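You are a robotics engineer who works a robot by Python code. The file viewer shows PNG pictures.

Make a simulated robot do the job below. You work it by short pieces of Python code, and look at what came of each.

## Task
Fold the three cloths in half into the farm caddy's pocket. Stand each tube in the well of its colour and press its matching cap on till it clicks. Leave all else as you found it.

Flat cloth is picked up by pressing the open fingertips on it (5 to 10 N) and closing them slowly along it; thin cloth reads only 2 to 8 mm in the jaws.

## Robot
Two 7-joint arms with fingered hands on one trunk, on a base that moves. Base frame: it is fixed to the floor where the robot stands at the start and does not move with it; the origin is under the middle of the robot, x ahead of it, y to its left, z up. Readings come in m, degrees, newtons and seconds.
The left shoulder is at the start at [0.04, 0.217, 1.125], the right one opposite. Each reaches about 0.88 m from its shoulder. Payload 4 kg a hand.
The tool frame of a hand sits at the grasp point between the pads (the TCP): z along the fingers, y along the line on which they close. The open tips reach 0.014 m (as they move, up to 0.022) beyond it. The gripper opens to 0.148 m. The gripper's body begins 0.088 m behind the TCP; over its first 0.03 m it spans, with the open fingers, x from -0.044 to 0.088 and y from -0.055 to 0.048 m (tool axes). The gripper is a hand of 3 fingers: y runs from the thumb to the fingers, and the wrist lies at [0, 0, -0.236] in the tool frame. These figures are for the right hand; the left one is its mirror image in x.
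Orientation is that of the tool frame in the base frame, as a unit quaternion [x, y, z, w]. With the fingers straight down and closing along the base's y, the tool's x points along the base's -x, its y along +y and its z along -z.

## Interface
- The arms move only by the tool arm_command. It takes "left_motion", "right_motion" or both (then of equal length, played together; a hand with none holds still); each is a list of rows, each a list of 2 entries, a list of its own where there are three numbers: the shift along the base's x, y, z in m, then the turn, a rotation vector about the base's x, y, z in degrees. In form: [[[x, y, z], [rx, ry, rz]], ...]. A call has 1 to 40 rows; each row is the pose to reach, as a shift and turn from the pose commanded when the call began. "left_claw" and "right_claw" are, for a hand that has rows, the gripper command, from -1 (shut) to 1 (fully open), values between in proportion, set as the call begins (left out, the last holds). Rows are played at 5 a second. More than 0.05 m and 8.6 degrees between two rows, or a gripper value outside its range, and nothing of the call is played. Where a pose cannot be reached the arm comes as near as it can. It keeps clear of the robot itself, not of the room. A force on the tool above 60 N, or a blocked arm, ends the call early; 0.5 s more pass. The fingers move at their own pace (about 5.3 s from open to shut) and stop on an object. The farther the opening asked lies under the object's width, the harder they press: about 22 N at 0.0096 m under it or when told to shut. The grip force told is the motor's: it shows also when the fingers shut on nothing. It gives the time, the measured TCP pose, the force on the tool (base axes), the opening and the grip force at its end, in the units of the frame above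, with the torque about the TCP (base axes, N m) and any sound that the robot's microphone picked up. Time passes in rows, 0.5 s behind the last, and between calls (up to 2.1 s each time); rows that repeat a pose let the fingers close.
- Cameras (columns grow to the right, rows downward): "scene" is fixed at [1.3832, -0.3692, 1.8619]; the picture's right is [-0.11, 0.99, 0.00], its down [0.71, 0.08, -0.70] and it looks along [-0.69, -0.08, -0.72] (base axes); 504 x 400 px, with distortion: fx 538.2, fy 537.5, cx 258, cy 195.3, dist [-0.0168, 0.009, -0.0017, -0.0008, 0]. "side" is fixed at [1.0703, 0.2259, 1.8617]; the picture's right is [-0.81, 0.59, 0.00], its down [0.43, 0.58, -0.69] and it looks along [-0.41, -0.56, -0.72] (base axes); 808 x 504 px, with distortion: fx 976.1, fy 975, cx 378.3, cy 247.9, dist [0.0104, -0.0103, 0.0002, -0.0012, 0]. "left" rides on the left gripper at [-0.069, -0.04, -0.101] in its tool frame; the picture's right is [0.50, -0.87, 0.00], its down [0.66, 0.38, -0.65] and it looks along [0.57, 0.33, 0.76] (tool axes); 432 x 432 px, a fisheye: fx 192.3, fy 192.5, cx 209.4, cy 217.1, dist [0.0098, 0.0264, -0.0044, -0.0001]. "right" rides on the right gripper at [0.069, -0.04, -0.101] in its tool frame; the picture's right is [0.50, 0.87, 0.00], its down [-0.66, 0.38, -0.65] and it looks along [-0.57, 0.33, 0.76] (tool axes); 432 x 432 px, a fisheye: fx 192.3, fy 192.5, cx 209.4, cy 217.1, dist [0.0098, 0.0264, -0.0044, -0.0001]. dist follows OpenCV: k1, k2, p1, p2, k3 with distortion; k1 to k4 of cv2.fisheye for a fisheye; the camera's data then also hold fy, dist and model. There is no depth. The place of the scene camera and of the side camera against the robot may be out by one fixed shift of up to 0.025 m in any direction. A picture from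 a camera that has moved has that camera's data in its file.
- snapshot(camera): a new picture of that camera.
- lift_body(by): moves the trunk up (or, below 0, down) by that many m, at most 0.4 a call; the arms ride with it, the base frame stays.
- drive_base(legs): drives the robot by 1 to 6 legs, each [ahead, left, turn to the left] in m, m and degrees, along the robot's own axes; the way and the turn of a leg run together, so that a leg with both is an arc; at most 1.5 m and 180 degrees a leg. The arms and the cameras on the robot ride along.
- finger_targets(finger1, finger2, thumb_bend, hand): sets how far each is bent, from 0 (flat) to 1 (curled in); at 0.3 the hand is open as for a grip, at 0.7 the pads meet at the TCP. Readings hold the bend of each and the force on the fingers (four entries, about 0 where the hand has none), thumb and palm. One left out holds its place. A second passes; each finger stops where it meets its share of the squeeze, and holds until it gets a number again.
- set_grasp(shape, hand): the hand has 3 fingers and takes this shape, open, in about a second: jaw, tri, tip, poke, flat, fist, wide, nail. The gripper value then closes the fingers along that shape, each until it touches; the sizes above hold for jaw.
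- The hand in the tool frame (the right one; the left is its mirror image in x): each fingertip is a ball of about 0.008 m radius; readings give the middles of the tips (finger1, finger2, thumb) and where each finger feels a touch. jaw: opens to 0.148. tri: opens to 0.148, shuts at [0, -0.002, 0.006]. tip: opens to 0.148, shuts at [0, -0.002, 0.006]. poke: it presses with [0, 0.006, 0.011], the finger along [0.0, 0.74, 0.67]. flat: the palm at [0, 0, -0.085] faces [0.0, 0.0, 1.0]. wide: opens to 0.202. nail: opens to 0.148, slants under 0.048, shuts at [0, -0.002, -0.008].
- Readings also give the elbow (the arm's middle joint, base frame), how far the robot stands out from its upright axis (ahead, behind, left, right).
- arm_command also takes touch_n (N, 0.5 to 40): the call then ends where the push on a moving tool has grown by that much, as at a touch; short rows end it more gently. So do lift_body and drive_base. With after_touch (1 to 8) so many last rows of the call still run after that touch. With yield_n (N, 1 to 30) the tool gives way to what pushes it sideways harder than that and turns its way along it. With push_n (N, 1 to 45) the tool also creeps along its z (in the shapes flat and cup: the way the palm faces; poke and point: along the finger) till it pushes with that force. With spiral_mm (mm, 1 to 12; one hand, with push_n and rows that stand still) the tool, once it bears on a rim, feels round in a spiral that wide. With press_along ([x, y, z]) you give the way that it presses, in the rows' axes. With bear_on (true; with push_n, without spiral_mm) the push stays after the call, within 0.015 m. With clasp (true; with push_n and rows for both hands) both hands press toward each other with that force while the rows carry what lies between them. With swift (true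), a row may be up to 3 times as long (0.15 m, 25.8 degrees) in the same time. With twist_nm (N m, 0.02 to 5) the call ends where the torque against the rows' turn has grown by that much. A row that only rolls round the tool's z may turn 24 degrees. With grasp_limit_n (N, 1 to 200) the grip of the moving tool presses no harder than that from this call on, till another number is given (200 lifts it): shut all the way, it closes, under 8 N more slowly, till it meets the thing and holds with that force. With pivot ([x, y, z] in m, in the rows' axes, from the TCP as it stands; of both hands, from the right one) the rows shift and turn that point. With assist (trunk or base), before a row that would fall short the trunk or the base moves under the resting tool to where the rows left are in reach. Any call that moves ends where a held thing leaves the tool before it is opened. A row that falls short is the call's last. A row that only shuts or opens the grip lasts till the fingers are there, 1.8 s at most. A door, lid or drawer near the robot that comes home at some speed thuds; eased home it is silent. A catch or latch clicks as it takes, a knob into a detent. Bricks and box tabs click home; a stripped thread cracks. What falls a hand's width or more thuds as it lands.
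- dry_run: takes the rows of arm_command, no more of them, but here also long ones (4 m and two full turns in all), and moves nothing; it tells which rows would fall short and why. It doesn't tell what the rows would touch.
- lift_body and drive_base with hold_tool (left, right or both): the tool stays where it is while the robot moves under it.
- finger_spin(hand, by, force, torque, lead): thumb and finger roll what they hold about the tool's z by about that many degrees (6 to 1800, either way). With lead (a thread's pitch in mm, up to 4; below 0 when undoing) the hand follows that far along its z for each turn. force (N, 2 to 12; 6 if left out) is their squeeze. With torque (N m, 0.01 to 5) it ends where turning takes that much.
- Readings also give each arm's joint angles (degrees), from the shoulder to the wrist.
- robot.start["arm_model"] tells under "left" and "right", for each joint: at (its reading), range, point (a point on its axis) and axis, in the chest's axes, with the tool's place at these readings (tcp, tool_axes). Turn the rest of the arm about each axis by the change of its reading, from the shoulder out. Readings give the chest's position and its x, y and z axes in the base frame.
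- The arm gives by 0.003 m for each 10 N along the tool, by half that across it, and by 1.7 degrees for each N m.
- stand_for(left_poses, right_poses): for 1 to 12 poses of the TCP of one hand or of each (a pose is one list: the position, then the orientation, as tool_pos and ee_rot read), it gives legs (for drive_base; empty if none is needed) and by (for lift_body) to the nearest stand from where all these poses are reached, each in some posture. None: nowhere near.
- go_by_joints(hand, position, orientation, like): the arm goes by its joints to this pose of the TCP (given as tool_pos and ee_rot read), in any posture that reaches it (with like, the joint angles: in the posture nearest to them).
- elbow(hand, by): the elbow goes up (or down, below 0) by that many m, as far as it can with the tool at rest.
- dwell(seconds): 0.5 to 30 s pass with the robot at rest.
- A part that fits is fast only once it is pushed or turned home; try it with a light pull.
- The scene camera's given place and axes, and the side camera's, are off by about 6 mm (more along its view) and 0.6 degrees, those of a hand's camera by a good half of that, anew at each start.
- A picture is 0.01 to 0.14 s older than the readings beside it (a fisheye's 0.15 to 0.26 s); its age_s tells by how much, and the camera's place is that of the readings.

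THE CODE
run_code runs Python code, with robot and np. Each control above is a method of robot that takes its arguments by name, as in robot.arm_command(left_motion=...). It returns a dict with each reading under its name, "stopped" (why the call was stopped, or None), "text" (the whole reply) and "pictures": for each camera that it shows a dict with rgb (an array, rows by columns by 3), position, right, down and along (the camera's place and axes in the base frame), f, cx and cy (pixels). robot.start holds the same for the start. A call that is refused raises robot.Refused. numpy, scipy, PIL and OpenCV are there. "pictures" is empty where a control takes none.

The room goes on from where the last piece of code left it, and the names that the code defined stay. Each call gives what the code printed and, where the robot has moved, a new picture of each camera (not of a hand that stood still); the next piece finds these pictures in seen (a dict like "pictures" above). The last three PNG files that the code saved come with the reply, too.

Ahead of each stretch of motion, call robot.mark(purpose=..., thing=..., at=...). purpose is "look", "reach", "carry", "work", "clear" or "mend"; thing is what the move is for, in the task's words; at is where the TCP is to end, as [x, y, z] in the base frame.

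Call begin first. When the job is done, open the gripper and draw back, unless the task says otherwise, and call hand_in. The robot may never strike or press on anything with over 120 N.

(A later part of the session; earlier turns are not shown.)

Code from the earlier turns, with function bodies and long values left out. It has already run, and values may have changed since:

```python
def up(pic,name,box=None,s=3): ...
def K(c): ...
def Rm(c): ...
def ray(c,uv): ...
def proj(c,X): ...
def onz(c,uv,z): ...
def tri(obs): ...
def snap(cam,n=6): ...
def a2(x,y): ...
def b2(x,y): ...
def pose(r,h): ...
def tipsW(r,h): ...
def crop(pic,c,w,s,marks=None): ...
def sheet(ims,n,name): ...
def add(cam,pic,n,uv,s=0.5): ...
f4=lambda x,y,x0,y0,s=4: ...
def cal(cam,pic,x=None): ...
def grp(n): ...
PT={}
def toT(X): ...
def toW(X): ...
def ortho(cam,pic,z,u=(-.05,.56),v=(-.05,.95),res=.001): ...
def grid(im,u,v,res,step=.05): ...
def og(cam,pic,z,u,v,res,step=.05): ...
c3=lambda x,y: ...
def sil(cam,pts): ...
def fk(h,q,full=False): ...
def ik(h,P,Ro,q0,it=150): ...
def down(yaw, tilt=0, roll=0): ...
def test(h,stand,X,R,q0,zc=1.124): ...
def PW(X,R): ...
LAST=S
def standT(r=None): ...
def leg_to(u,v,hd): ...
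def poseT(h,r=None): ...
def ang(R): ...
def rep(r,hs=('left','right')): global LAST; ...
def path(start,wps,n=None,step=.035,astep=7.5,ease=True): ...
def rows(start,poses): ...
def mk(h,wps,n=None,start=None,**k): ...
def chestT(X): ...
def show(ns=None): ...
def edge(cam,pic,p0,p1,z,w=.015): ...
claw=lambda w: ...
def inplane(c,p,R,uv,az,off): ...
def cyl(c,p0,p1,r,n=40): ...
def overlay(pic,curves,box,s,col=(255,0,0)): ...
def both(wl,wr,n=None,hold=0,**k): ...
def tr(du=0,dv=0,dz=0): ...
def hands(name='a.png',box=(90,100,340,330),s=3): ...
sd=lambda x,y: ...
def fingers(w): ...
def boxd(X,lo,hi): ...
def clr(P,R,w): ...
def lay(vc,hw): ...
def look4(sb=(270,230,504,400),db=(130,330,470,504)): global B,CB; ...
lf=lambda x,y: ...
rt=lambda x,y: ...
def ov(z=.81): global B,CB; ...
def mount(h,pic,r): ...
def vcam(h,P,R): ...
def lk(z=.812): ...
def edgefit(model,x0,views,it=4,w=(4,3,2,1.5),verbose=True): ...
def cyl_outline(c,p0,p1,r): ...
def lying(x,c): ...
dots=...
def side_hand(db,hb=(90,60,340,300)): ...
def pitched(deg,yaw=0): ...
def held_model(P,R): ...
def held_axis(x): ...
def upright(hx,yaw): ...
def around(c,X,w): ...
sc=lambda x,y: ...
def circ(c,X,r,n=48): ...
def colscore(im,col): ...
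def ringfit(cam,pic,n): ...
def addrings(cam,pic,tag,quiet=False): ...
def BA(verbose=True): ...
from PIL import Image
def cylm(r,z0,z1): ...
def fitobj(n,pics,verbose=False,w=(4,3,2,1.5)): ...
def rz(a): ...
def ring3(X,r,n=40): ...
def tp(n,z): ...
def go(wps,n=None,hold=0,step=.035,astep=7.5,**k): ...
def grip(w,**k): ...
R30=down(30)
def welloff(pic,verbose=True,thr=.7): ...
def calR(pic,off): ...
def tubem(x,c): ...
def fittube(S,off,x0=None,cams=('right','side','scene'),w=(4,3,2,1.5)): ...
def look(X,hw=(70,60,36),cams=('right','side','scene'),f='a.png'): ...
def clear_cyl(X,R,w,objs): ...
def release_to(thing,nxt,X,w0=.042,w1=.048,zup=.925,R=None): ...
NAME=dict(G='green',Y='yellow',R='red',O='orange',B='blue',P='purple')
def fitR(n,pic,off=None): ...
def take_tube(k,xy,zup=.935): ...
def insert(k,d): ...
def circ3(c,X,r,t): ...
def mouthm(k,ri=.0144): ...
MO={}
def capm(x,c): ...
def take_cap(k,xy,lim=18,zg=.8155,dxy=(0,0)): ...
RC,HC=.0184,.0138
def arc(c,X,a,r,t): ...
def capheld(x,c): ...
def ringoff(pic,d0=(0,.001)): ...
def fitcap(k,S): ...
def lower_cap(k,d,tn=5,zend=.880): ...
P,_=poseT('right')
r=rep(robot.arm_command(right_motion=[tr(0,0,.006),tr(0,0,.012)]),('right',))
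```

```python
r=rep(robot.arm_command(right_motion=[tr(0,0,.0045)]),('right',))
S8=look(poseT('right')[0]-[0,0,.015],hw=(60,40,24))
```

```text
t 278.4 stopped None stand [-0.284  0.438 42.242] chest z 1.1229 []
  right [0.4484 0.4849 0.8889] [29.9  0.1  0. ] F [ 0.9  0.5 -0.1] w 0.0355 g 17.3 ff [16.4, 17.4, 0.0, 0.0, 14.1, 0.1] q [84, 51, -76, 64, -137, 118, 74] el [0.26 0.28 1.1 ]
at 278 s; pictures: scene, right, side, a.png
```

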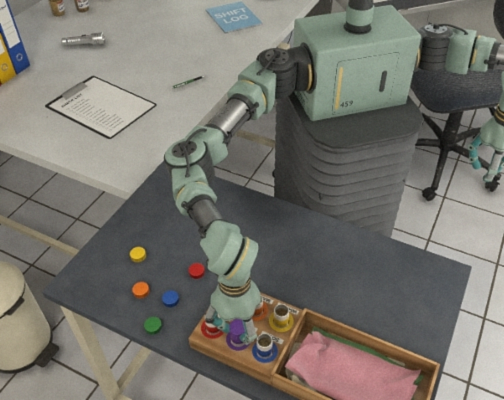

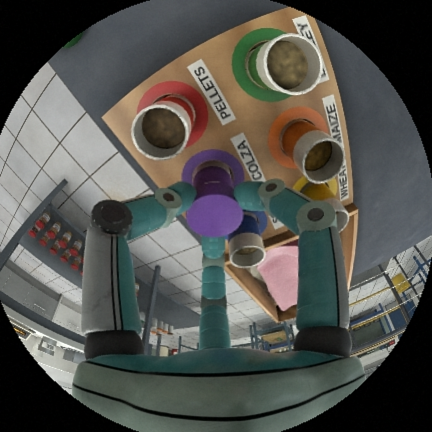

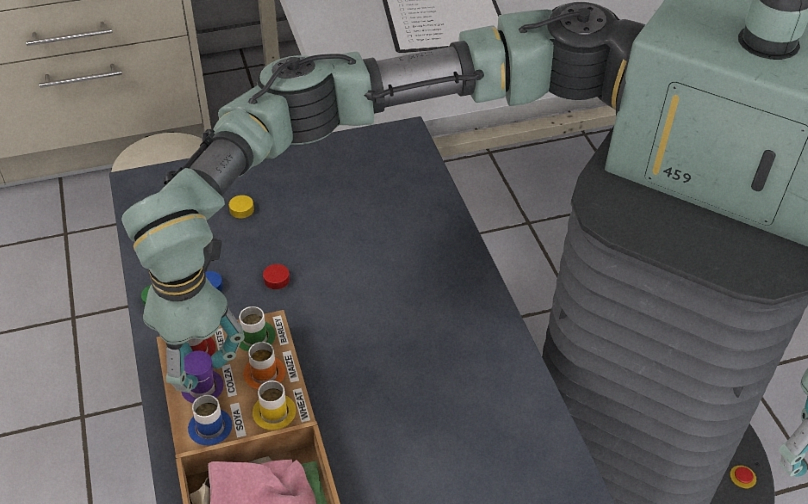

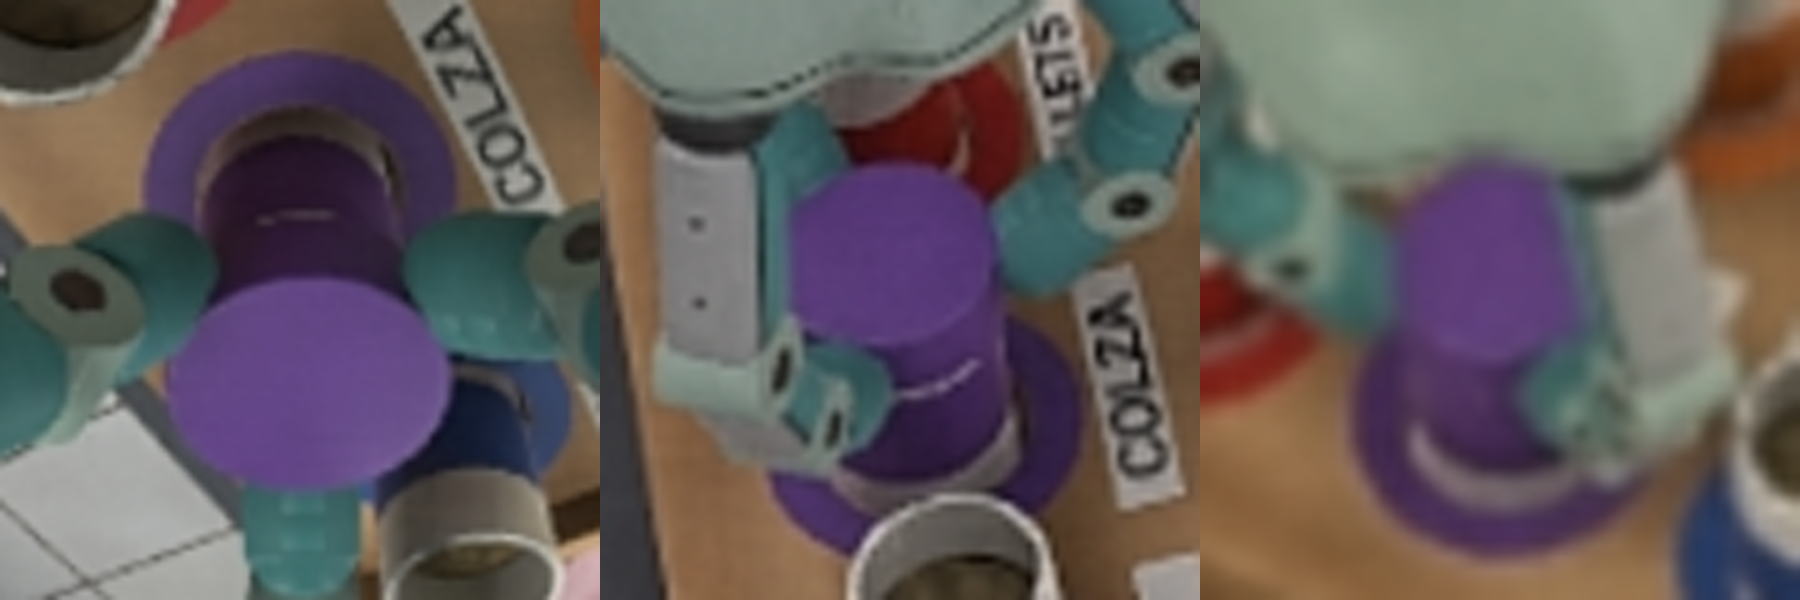

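```python
CP=dict(G=[.4885,.2887],R=[.3156,.2981],B=[.4112,.2857],O=[.4219,.2095],Y=[.3378,.1413])
def path_clear(wps,w,skip=None,cap=False):
    best=9; F=fingers(w)
    if cap: F=np.vstack([F,[[.0165*np.cos(a),.0165*np.sin(a),.0135,.002] for a in np.linspace(0,6.28,12)]])
    for X,R in path(poseT('right'),wps,60):
        Pn=X+R.apply(F[:,:3])
        dd=np.linalg.norm(np.maximum(np.maximum(np.array([.321,.385,.8])-Pn,Pn-np.array([.494,.885,.848])),0),axis=1)-F[:,3]; best=min(best,dd.min())
        for k in MO:
            if k==skip: continue
            dr=np.hypot(*(Pn[:,:2]-MO[k][:2]).T)-.0185; dz=Pn[:,2]-.8855
            best=min(best,(np.where((dr>0)&(dz>0),np.hypot(dr,dz),np.maximum(dr,dz))-F[:,3]).min())
    return best
def to_cap(prev,k):
    P,_=poseT('right'); robot.mark(purpose='clear',thing=NAME[prev]+' cap',at=list(toW(P+[0,0,.03]))); r=grip(.047)
    if r['right_width']<.043: print('not open'); return None
    P,_=poseT('right'); X=np.r_[CP[k],.845]+[0,-.001,0]; d=np.r_[(X-P)[:2],0]; L=np.linalg.norm(d); e=d/L
    s1=(P[1]-.36)/-e[1]
    wps=[(P+[0,0,.022],R30),(np.r_[(P+.03*e)[:2],.922],R30)]
    if s1>.05: wps.append((np.r_[(P+s1*e)[:2],.917],R30))
    wps+=[(np.r_[(X-.012*e)[:2],.868],R30),(X,R30)]
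    cl=path_clear(wps,.05,prev); print('clear',round(cl,4)); assert cl>.004
    robot.mark(purpose='reach',thing=NAME[k]+' cap',at=list(toW(X)))
    r=go(wps,right_claw=claw(.051))
    pic=snap('right'); c=cal('right',pic); m=cylm(RC,.8,.8138)
    x=edgefit(m,X[:2],[(c,pic,1)],w=(5,3,2,1.5)); Image.fromarray(dots(pic,m(x,c)[0],around(c,np.r_[x,.81],60),6)).save('b.png')
    print(k,'seen - map',(1000*(x-CP[k])).round(1)); return x
robot.mark(purpose='work',thing='purple cap',at=list(toW(poseT('right')[0]-[0,0,.0045])))
r=rep(robot.arm_command(right_motion=[tr(0,0,-.005)]),('right',))
xy=to_cap('P','R')
```

```text
t 279.4 stopped None stand [-0.284  0.438 42.242] chest z 1.1229 []
  right [0.4483 0.4845 0.8846] [30.   0.2  0.2] F [0.2 0.9 1. ] w 0.0355 g 17.9 ff [16.0, 17.1, 0.1, 0.1, 12.9, 0.0] q [83, 51, -76, 64, -137, 117, 75] el [0.26 0.28 1.1 ]
t 281.0 stopped None stand [-0.284  0.438 42.242] chest z 1.1229 []
  right [0.4482 0.4843 0.8843] [29.9  0.1  0. ] F [0.1 1.  0.5] w 0.0468 g 0.1 ff [0.0, 0.0, 0.0, 0.1, 0.1, 0.1] q [83, 51, -76, 64, -137, 117, 75] el [0.26 0.28 1.1 ]
clear 0.0071
t 283.6 stopped None stand [-0.284  0.438 42.242] chest z 1.1229 []
  right [0.3155 0.2966 0.8449] [29.9  0.2  0.2] F [-0.5  1.   0.9] w 0.0515 g 0.1 ff [0.0, 0.0, 0.0, 0.1, 0.0, 0.1] q [68, 89, -76, 110, -124, 100, 93] el [0.16 0.06 1.12]
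fit n 50 med 0.26
R seen - map [-1.1 -0.6]
at 284 s; pictures: scene, right, side, b.png
```

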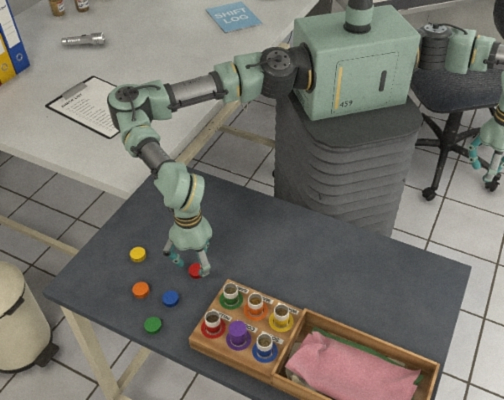

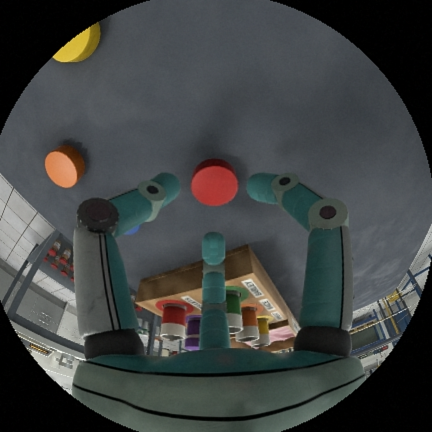

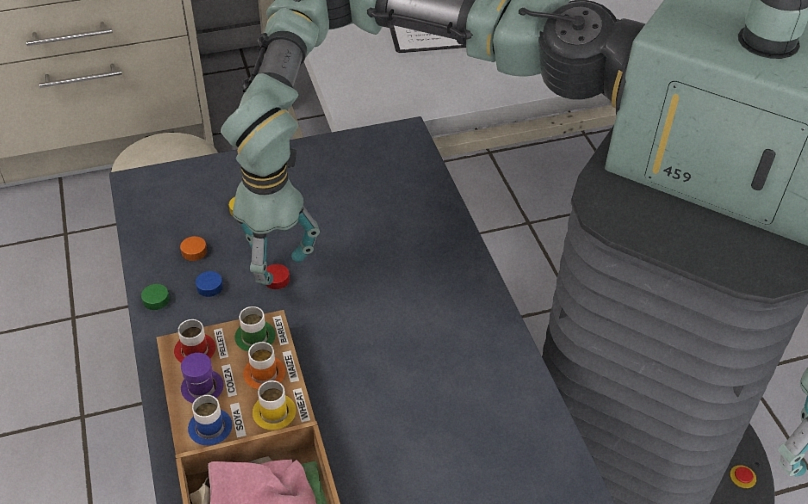

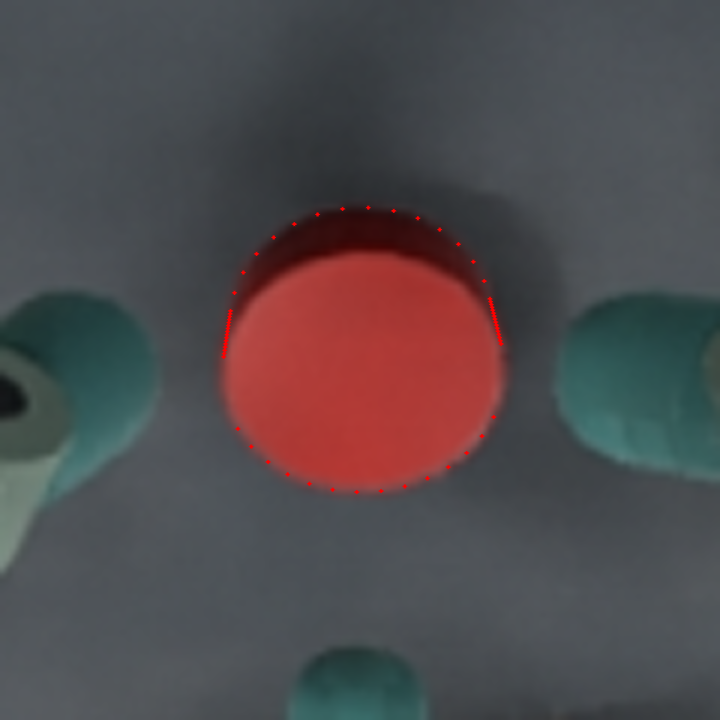

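```python
def take_cap(k,xy,lim=18,zg=.8155,dxy=(-.0005,0)):
    X=np.r_[xy,zg]; nm=NAME[k]+' cap'
    robot.mark(purpose='reach',thing=nm,at=list(toW(X)))
    P,_=poseT('right'); r=go([(np.r_[xy,P[2]-.012],R30),(X,R30)],n=3)
    if r['stopped']: return None
    r=grip(0.015,grasp_limit_n=lim); print(r['right_fingertips'])
    if not(.030<r['right_width']<.040): print('BAD GRIP'); return None
    X=poseT('right')[0]; Wp=np.r_[MO[k][:2]+dxy,.904]; d=np.r_[(Wp-X)[:2],0]; L=np.linalg.norm(d); e=d/L
    s1=max((.35-X[1])/e[1],.02)
    wps=[(X+[0,0,.025],R30),(np.r_[(X+s1*e)[:2],.910],R30)]
    if L-.035>s1+.015: wps.append((np.r_[(Wp-.035*e)[:2],.921],R30))
    wps.append((Wp,R30)); cl=path_clear(wps,.036,k,True); print('clear',round(cl,4)); assert cl>.003
    robot.mark(purpose='carry',thing=nm,at=list(toW(Wp)))
    r=go(wps,step=.032); print(r['right_fingertips'])
    S={c:snap(c) for c in ('scene','side','right')}
    return fitcap(k,S)
y=take_cap('R',xy)
```

```text
t 284.8 stopped None stand [-0.284  0.438 42.242] chest z 1.1229 []
  right [0.3144 0.2975 0.8159] [30.5  0.1  0.2] F [-0.6  1.   1.2] w 0.0515 g 0.0 ff [0.0, 0.0, 0.0, 0.0, 0.0, 0.0] q [65, 88, -78, 110, -123, 94, 96] el [0.17 0.06 1.11]
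t 285.8 stopped None stand [-0.284  0.438 42.242] chest z 1.1229 []
  right [0.3145 0.2974 0.8155] [30.6  0.1  0.2] F [-0.3  0.9  0.7] w 0.0328 g 17.8 ff [15.2, 15.4, 0.1, 0.0, 15.1, 0.1] q [65, 88, -78, 110, -123, 94, 96] el [0.17 0.06 1.11]
[[0.0207, 0.0106, 0.0049], [-0.021, 0.0125, 0.0043], [-0.0004, -0.0217, 0.0046]]
clear 0.0158
t 288.3 stopped None stand [-0.284  0.438 42.242] chest z 1.1233 []
  right [0.4476 0.4233 0.9035] [29.9 -0.3 -0.5] F [-0.4  0.7  0. ] w 0.0328 g 17.7 ff [15.6, 15.6, 0.0, 0.0, 15.0, 0.0] q [84, 59, -76, 69, -137, 121, 70] el [0.25 0.23 1.11]
[[0.0207, 0.0106, 0.0049], [-0.021, 0.0125, 0.0043], [-0.0004, -0.0217, 0.0046]]
off [0.3 1.6 0. ]
('side', 'scene') cap-TCP [ 0.3 -0.8 -2.2] cap-mouth [-0.6 -1.5 18.8]
('right', 'side') cap-TCP [-0.1  0.6  0.2] cap-mouth [-1.  -0.2 21.2]
('right', 'side', 'scene') cap-TCP [ 0.3  1.  -0.2] cap-mouth [-0.6  0.3 20.8]
fit n 117 med 0.26
tilt [2.1 2.3] bottom-mouth [-1.2 -0.4]
at 288 s; pictures: scene, right, side, a.png
```

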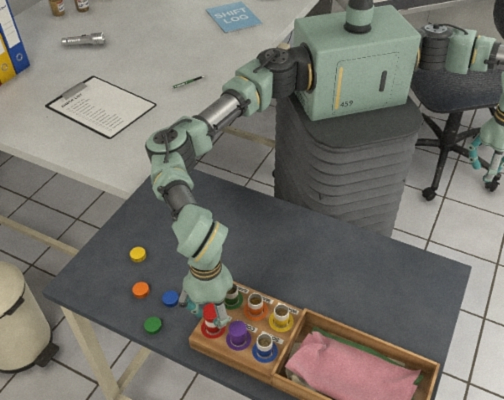

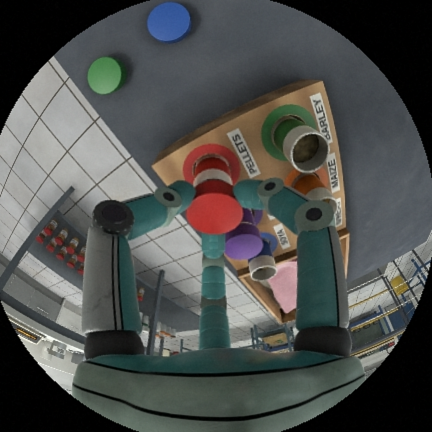

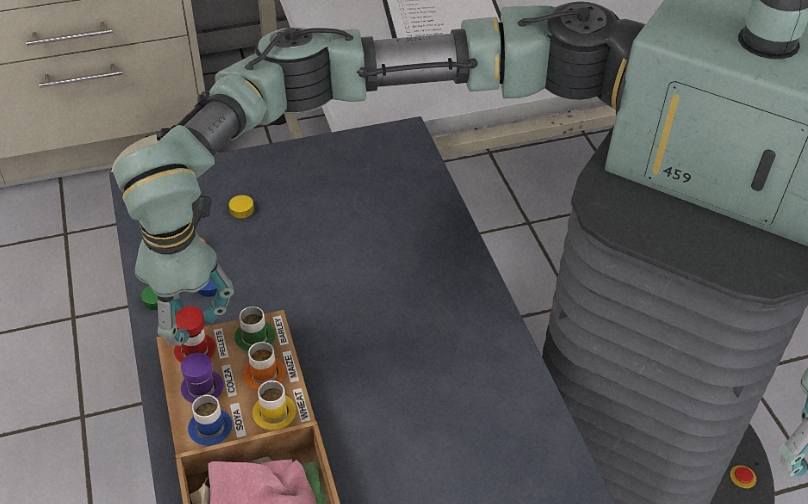

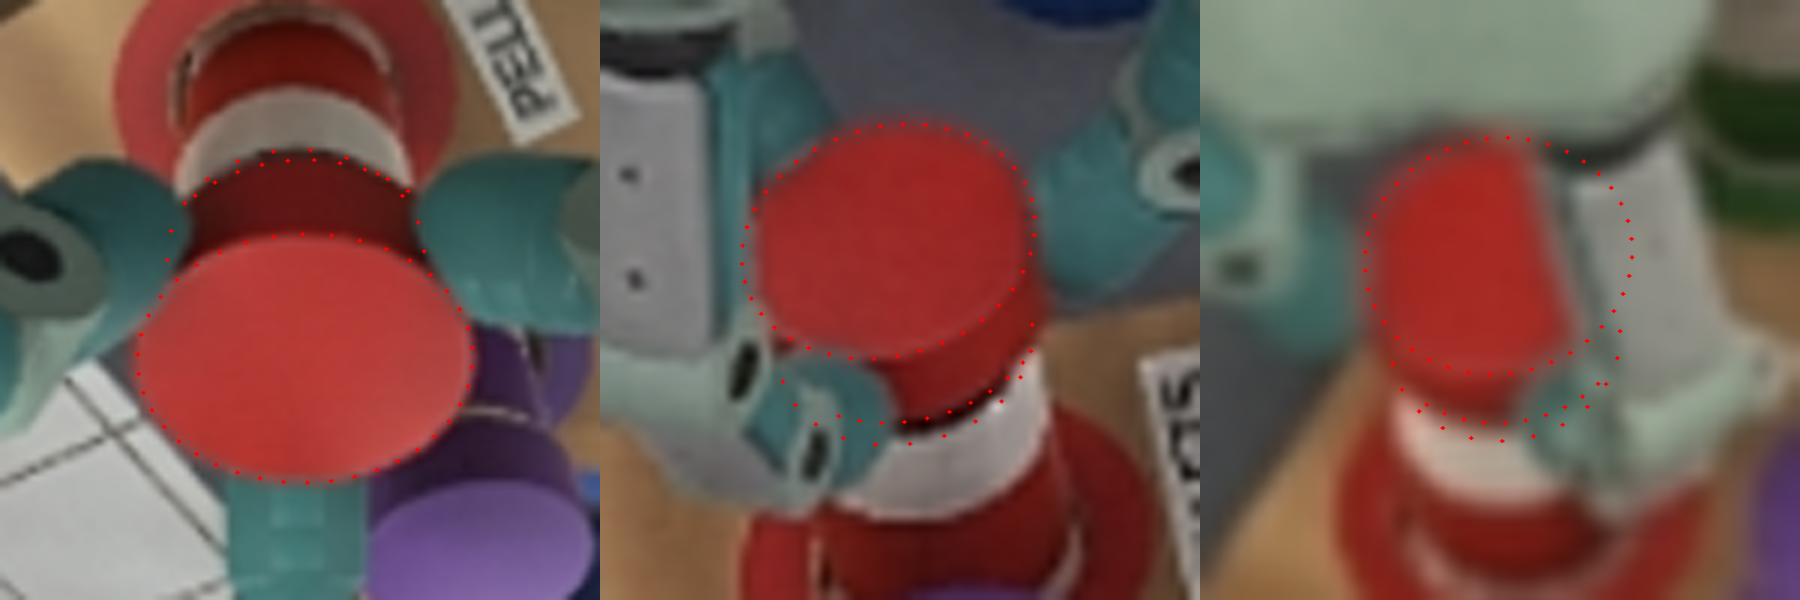

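```python
def press_cap(k):
    P,_=poseT('right'); nm=NAME[k]+' cap'
    if P[2]>.8895: print('stopped high'); look(P-[0,0,.015],hw=(60,40,24)); return False
    robot.mark(purpose='work',thing=nm,at=list(toW(P-[0,0,.003])))
    r=rep(robot.arm_command(right_motion=[tr()]*5,push_n=20),('right',))
    if 'snap' not in r['text'] and 'click' not in r['text'] and not HEARD: print('no snap'); look(P-[0,0,.015],hw=(60,40,24)); return False
    r=rep(robot.arm_command(right_motion=[tr(0,0,.006),tr(0,0,.012),tr(0,0,.0165)]),('right',))
    look(poseT('right')[0]-[0,0,.015],hw=(60,40,24)); return True
r=lower_cap('R',[.001,.0005]); HEARD='snap' in r['text']
ok=press_cap('R')
```

```text
t 290.1 stopped stopped in row 7 (right hand): the force on the tool changed by as much as was asked; the commanded pose now lies on the row's line, as far along as the tool got stand [-0.284  0.438 42.242] chest z 1.1233 []
  right [0.4495 0.4248 0.8943] [29.9 -0.   0.1] F [-0.6  0.4  2.6] w 0.0331 g 18.1 ff [17.5, 16.7, 0.0, 0.0, 16.1, 0.0] q [83, 59, -76, 69, -136, 119, 71] el [0.25 0.23 1.1 ]
[[0.0203, 0.012, 0.0053], [-0.0202, 0.0132, 0.0046], [0.0003, -0.0203, 0.0052]] [-0.12, -0.04, 0.0] []
stopped high
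at 290 s; pictures: scene, right, side, a.png
```

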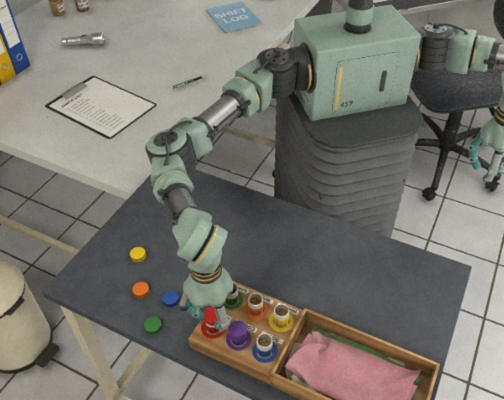

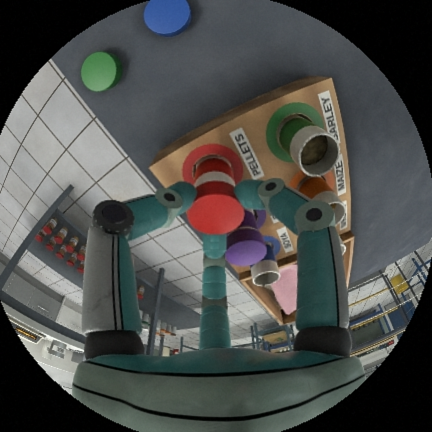

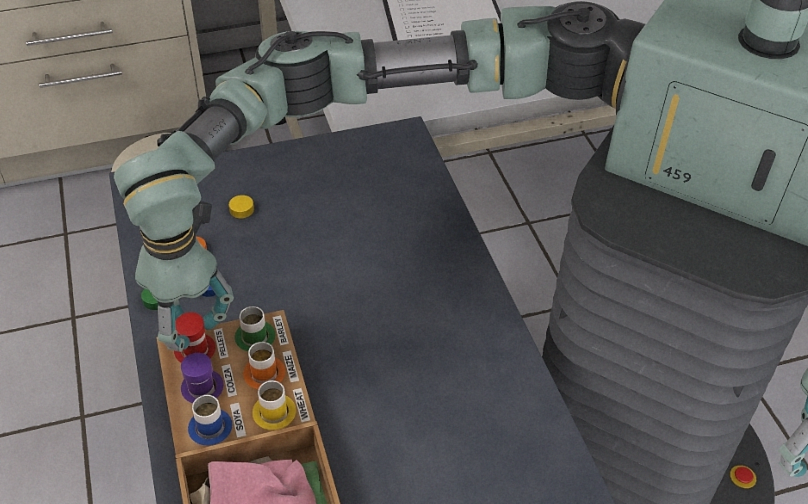

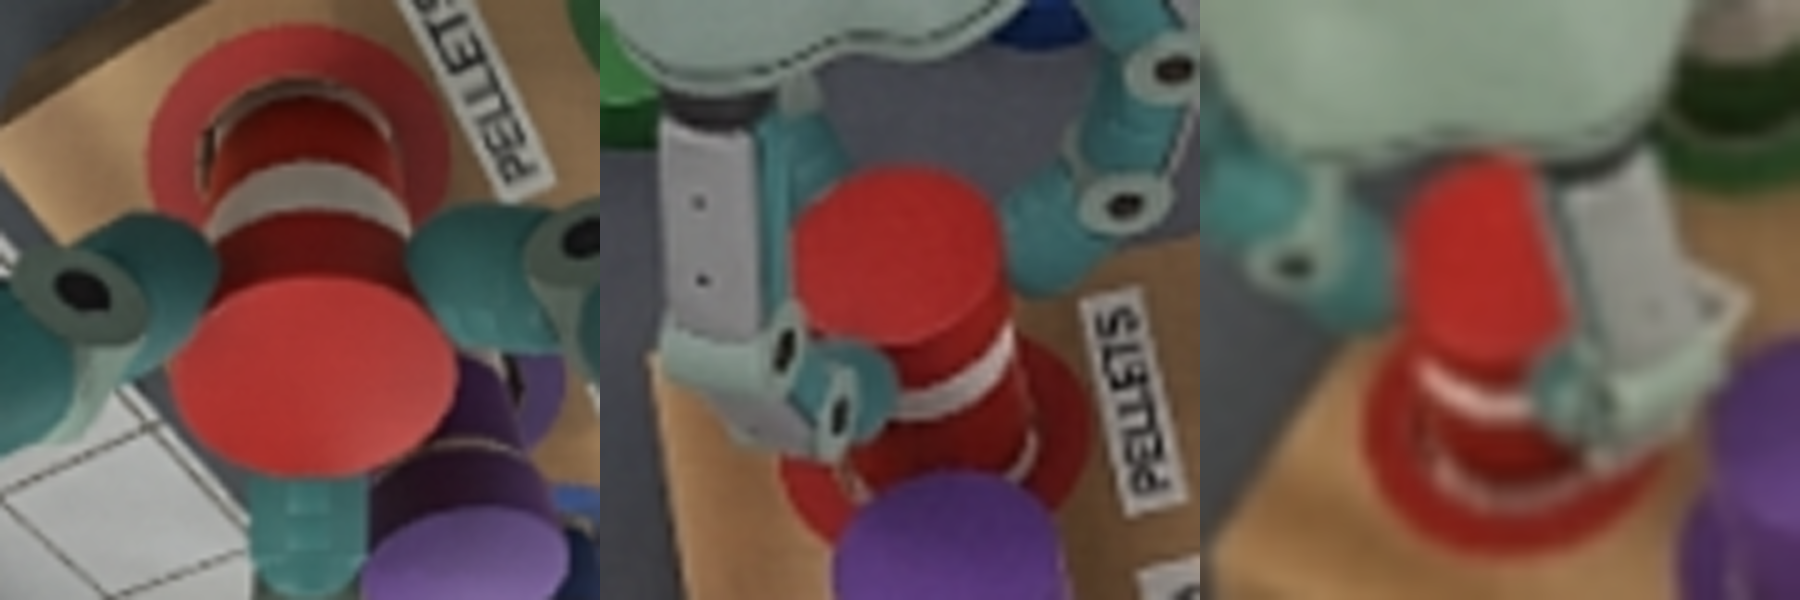

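```python
S9={c:snap(c) for c in ('scene','side','right')}
y=fitcap('R',S9); print(y)
# tube's band edges in the same pictures
off=ringoff(S9['right'])
def bandm(zb,zt):
    def m(x,c):
        a=np.array([0,0,1.]); o=[arc(c,np.array([x[0],x[1],zt]),a,.016,np.linspace(-1.0,1.0,16))]
        p,n=cyl_outline(c,toW([x[0],x[1],.85]),toW([x[0],x[1],.872]),.016)
        return np.vstack([o[0][0],p[:32]]),np.vstack([o[0][1],n[:32]])
    return m
V=[(calR(S9['right'],off),S9['right'],1),(cal('side',S9['side']),S9['side'],.6),(cal('scene',S9['scene']),S9['scene'],.6)]
def bm(x,c): return bandm(0,x[2])(x,c)
x=edgefit(bm,[*MO['R'][:2],.866],V); print(x,(1000*(x[:2]-toT(PT['wR'])[:2])).round(1), 'cap-well',(1000*(y[:2]-toT(PT['wR'])[:2])).round(1))
Image.fromarray(np.hstack([dots(p,bm(x,c)[0],around(c,x,hw),600//(2*hw)) for (c,p,_),hw in zip(V,(50,30,20))])).save('b.png')
```

```text
off [-0.1  1.4  0. ]
('side', 'scene') cap-TCP [-0.6  1.  -0.5] cap-mouth [ 0.4  1.7 11.3]
('right', 'side') cap-TCP [-0.1  1.6  0.1] cap-mouth [ 0.8  2.4 11.9]
('right', 'side', 'scene') cap-TCP [-0.2  1.7  0.3] cap-mouth [ 0.7  2.5 12.1]
fit n 124 med 0.19
tilt [0.9 3.3] bottom-mouth [0.7 1.7]
[0.4495 0.4266 0.8951 0.0016 0.0057]
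fit n 113 med 0.2
[0.4484 0.4242 0.8667] [-0.4  0.8] cap-well [0.7 3.2]
at 290 s; pictures: a.png, b.png
```

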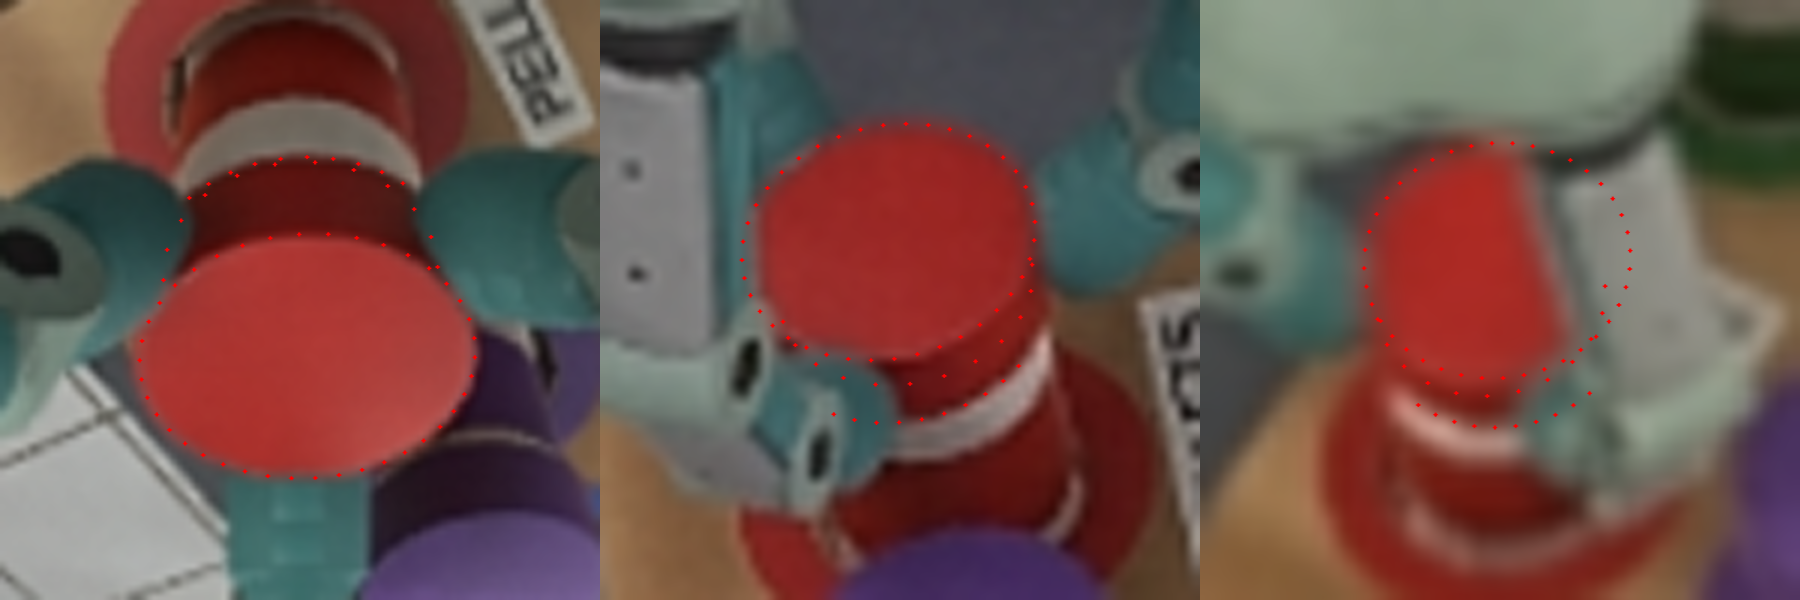

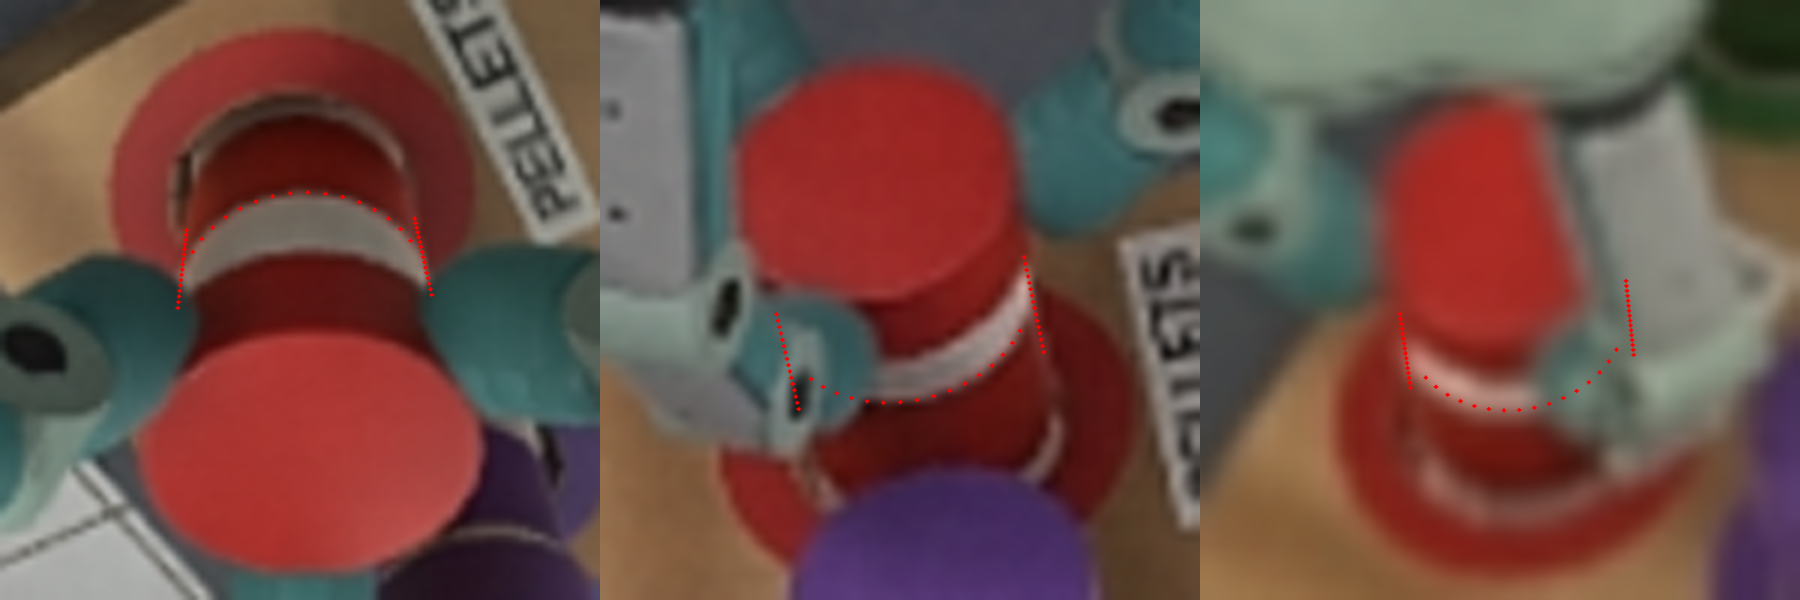

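```python
P,R=poseT('right'); Q=P+[-.0009,-.0018,0]; Rn=down(30,0,1.5)
robot.mark(purpose='mend',thing='red cap',at=list(toW([Q[0],Q[1],.886])))
m=rows((P,R),[(P+[-.0003,-.0005,.0035],Rn),(Q+[0,0,.004],Rn)]+[(np.r_[Q[:2],z],Rn) for z in np.linspace(.896,.880,6)])
r=rep(robot.arm_command(right_motion=m,touch_n=5),('right',)); HEARD='snap' in r['text']
ok=press_cap('R')
```

```text
t 292.0 stopped stopped in row 7 (right hand): the force on the tool changed by as much as was asked; the commanded pose now lies on the row's line, as far along as the tool got stand [-0.284  0.438 42.242] chest z 1.1232 []
  right [0.4493 0.4233 0.894 ] [30.   0.6  1.7] F [-0.2  1.4  3. ] w 0.0335 g 18.0 ff [18.2, 18.4, 0.0, 0.0, 15.2, 0.0] q [82, 61, -74, 70, -135, 117, 72] el [0.25 0.22 1.1 ]
stopped high
at 292 s; pictures: scene, side, a.png
```

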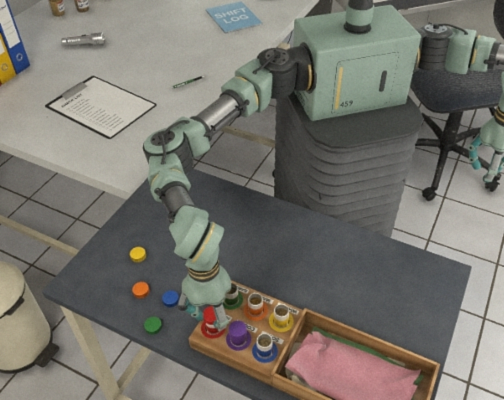

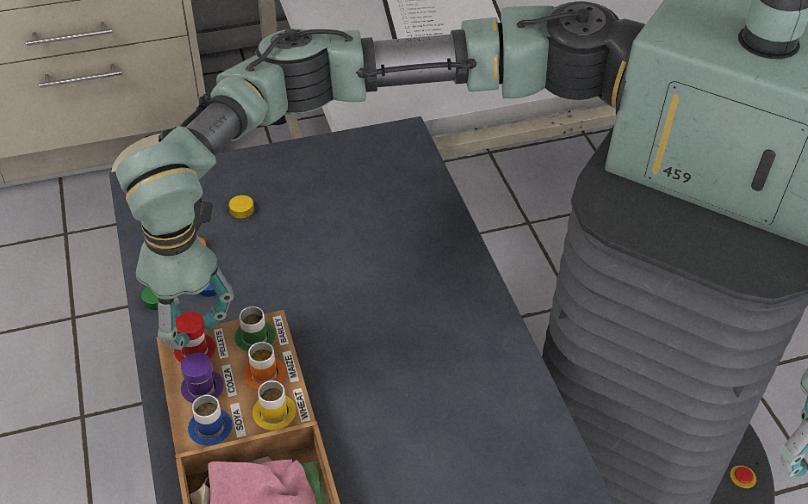

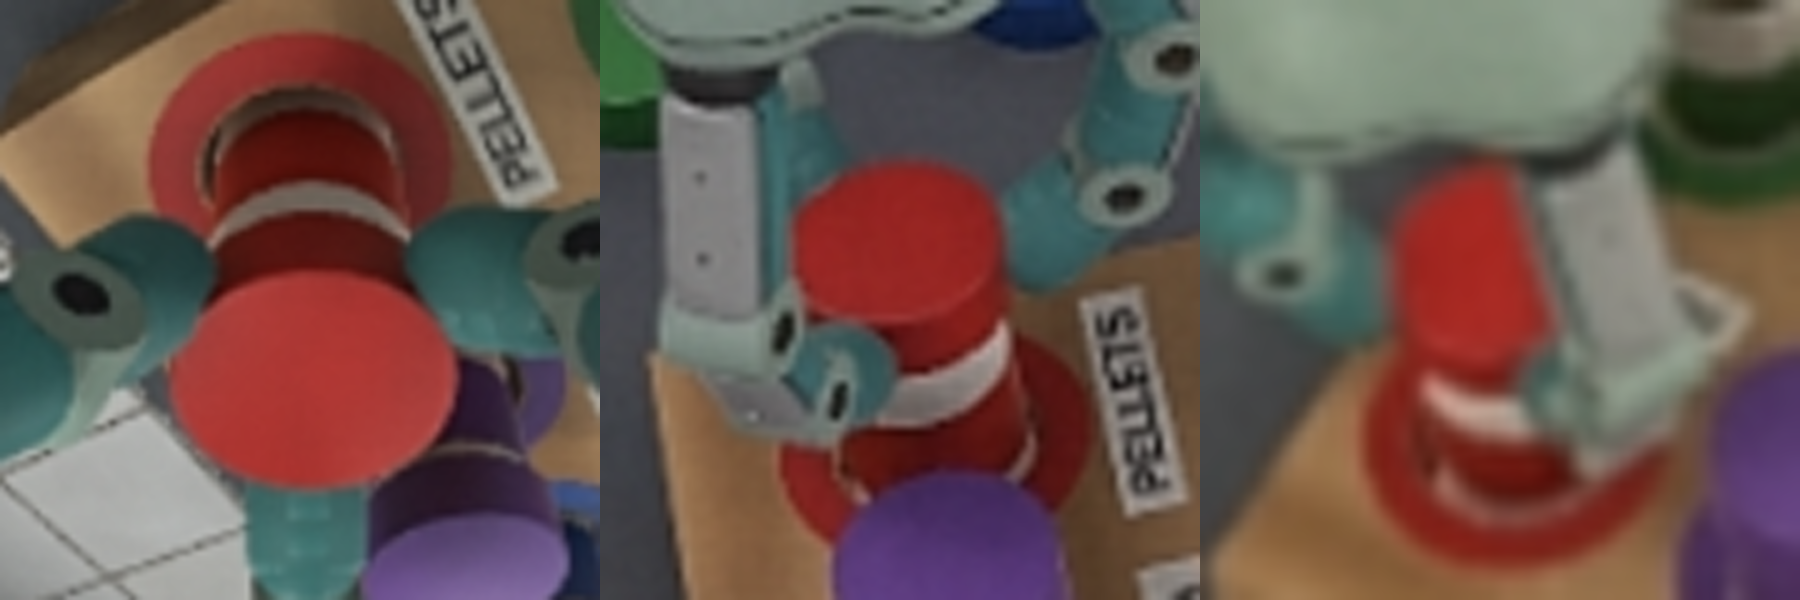

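```python
def diag(k):
    S={c:snap(c) for c in ('scene','side','right')}
    y=fitcap(k,S); off=ringoff(S['right'])
    V=[(calR(S['right'],off),S['right'],1),(cal('side',S['side']),S['side'],.6),(cal('scene',S['scene']),S['scene'],.6)]
    x=edgefit(bm,[*MO[k][:2],.8667],V); W=toT(PT['w'+k])[:2]
    print('band-well',(1000*(x[:2]-W)).round(1),x[2].round(4),'cap top-well',(1000*(y[:2]-W)).round(1),'cap bottom-band',(1000*(y[:2]-HC*10*y[3:]-x[:2])).round(1))
    Image.fromarray(np.hstack([dots(p,bm(x,c)[0],around(c,x,hw),600//(2*hw)) for (c,p,_),hw in zip(V,(50,30,20))])).save('b.png'); return S,y,x
S10,y,x=diag('R'); print(LAST['right_moment'],LAST['right_fingertips'],LAST['right_touch'])
```

```text
off [0.1 1.7 0. ]
('side', 'scene') cap-TCP [-0.5  1.   1.4] cap-mouth [ 0.3  0.3 12.9]
('right', 'side') cap-TCP [-0.9 -1.7 -1.6] cap-mouth [-0.2 -2.4  9.9]
('right', 'side', 'scene') cap-TCP [-0.6  0.5  1. ] cap-mouth [ 0.1 -0.2 12.4]
fit n 112 med 0.27
tilt [-0.5 -2.2] bottom-mouth [0.2 0.4]
fit n 98 med 0.29
band-well [0.3 1.8] 0.8667 cap top-well [-0.2  0.5] cap bottom-band [-0.3 -0.8]
[-0.22, 0.0, 0.02] [[0.0203, 0.012, 0.0053], [-0.0194, 0.0118, 0.0038], [-0.0001, -0.022, 0.0049]] [[0.0164, 0.0089, 0.0044], [-0.0147, 0.0108, 0.0039], [0.0009, -0.0169, 0.0038]]
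at 292 s; pictures: a.png, b.png
```

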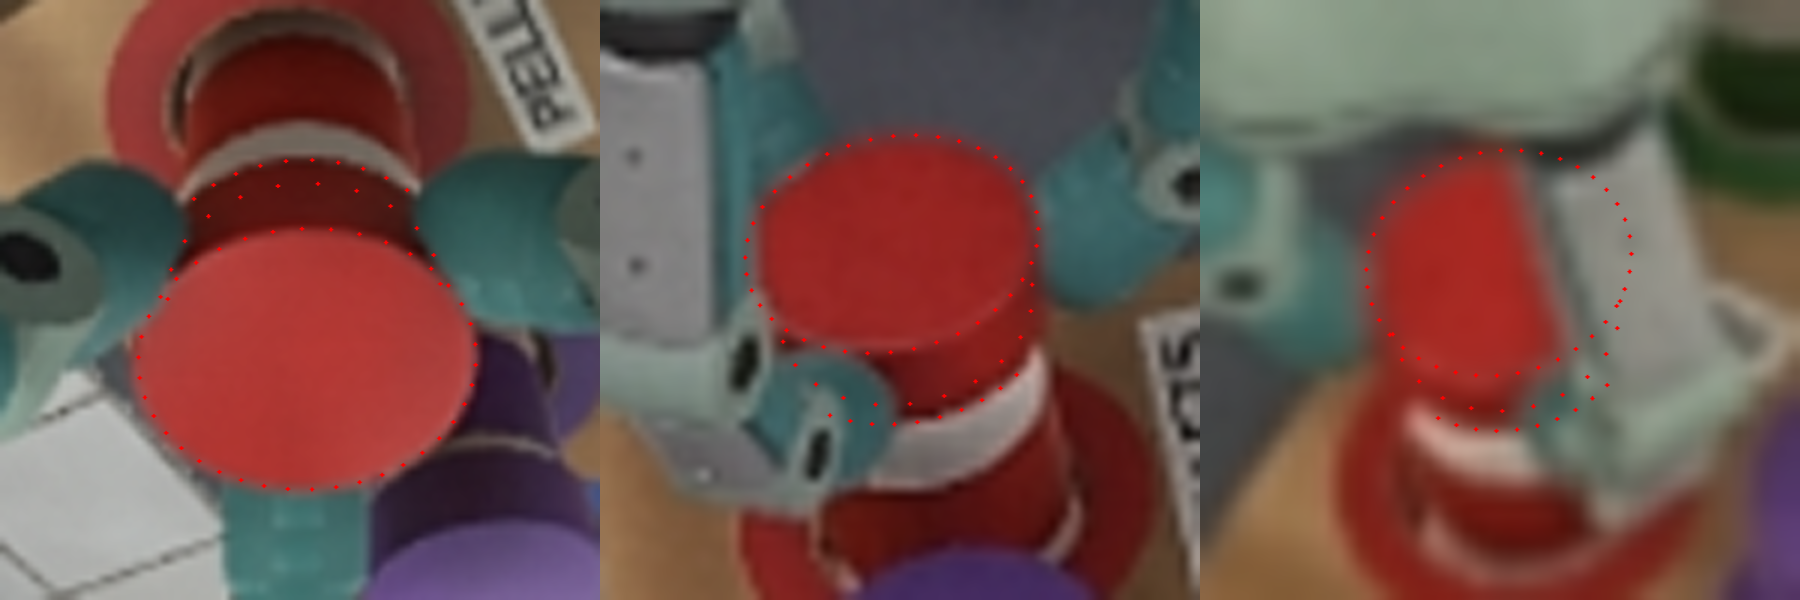

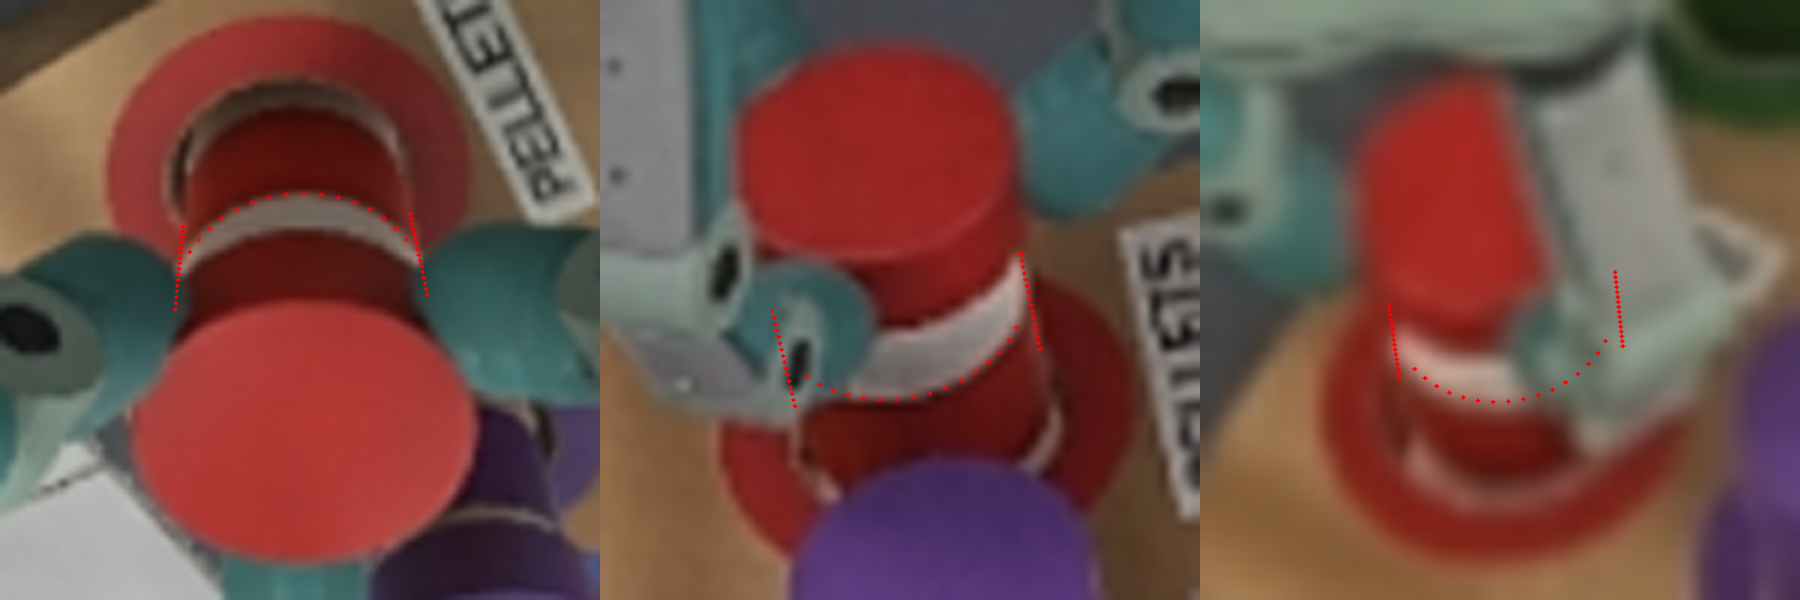

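```python
P,R=poseT('right'); Rn=down(30,0,0.3)
robot.mark(purpose='mend',thing='red cap',at=list(toW([P[0],P[1]+.0015,.886])))
m=rows((P,R),[(P+[.0001,dv,0],Rn) for dv in (.0008,.0016,.0024,.003,.003,.0022,.0015)])
r=rep(robot.arm_command(right_motion=m,push_n=4),('right',)); HEARD='snap' in r['text']
ok=press_cap('R')
```

```text
t 293.6 stopped None stand [-0.284  0.438 42.242] chest z 1.1233 []
  right [0.4484 0.4246 0.8945] [29.9 -0.2  0.4] F [-0.4  0.7  3.4] w 0.0335 g 18.5 ff [17.9, 18.7, 0.1, 0.0, 15.1, 0.0] q [83, 59, -75, 69, -136, 118, 71] el [0.25 0.22 1.1 ]
stopped high
at 294 s; pictures: scene, side, a.png
```

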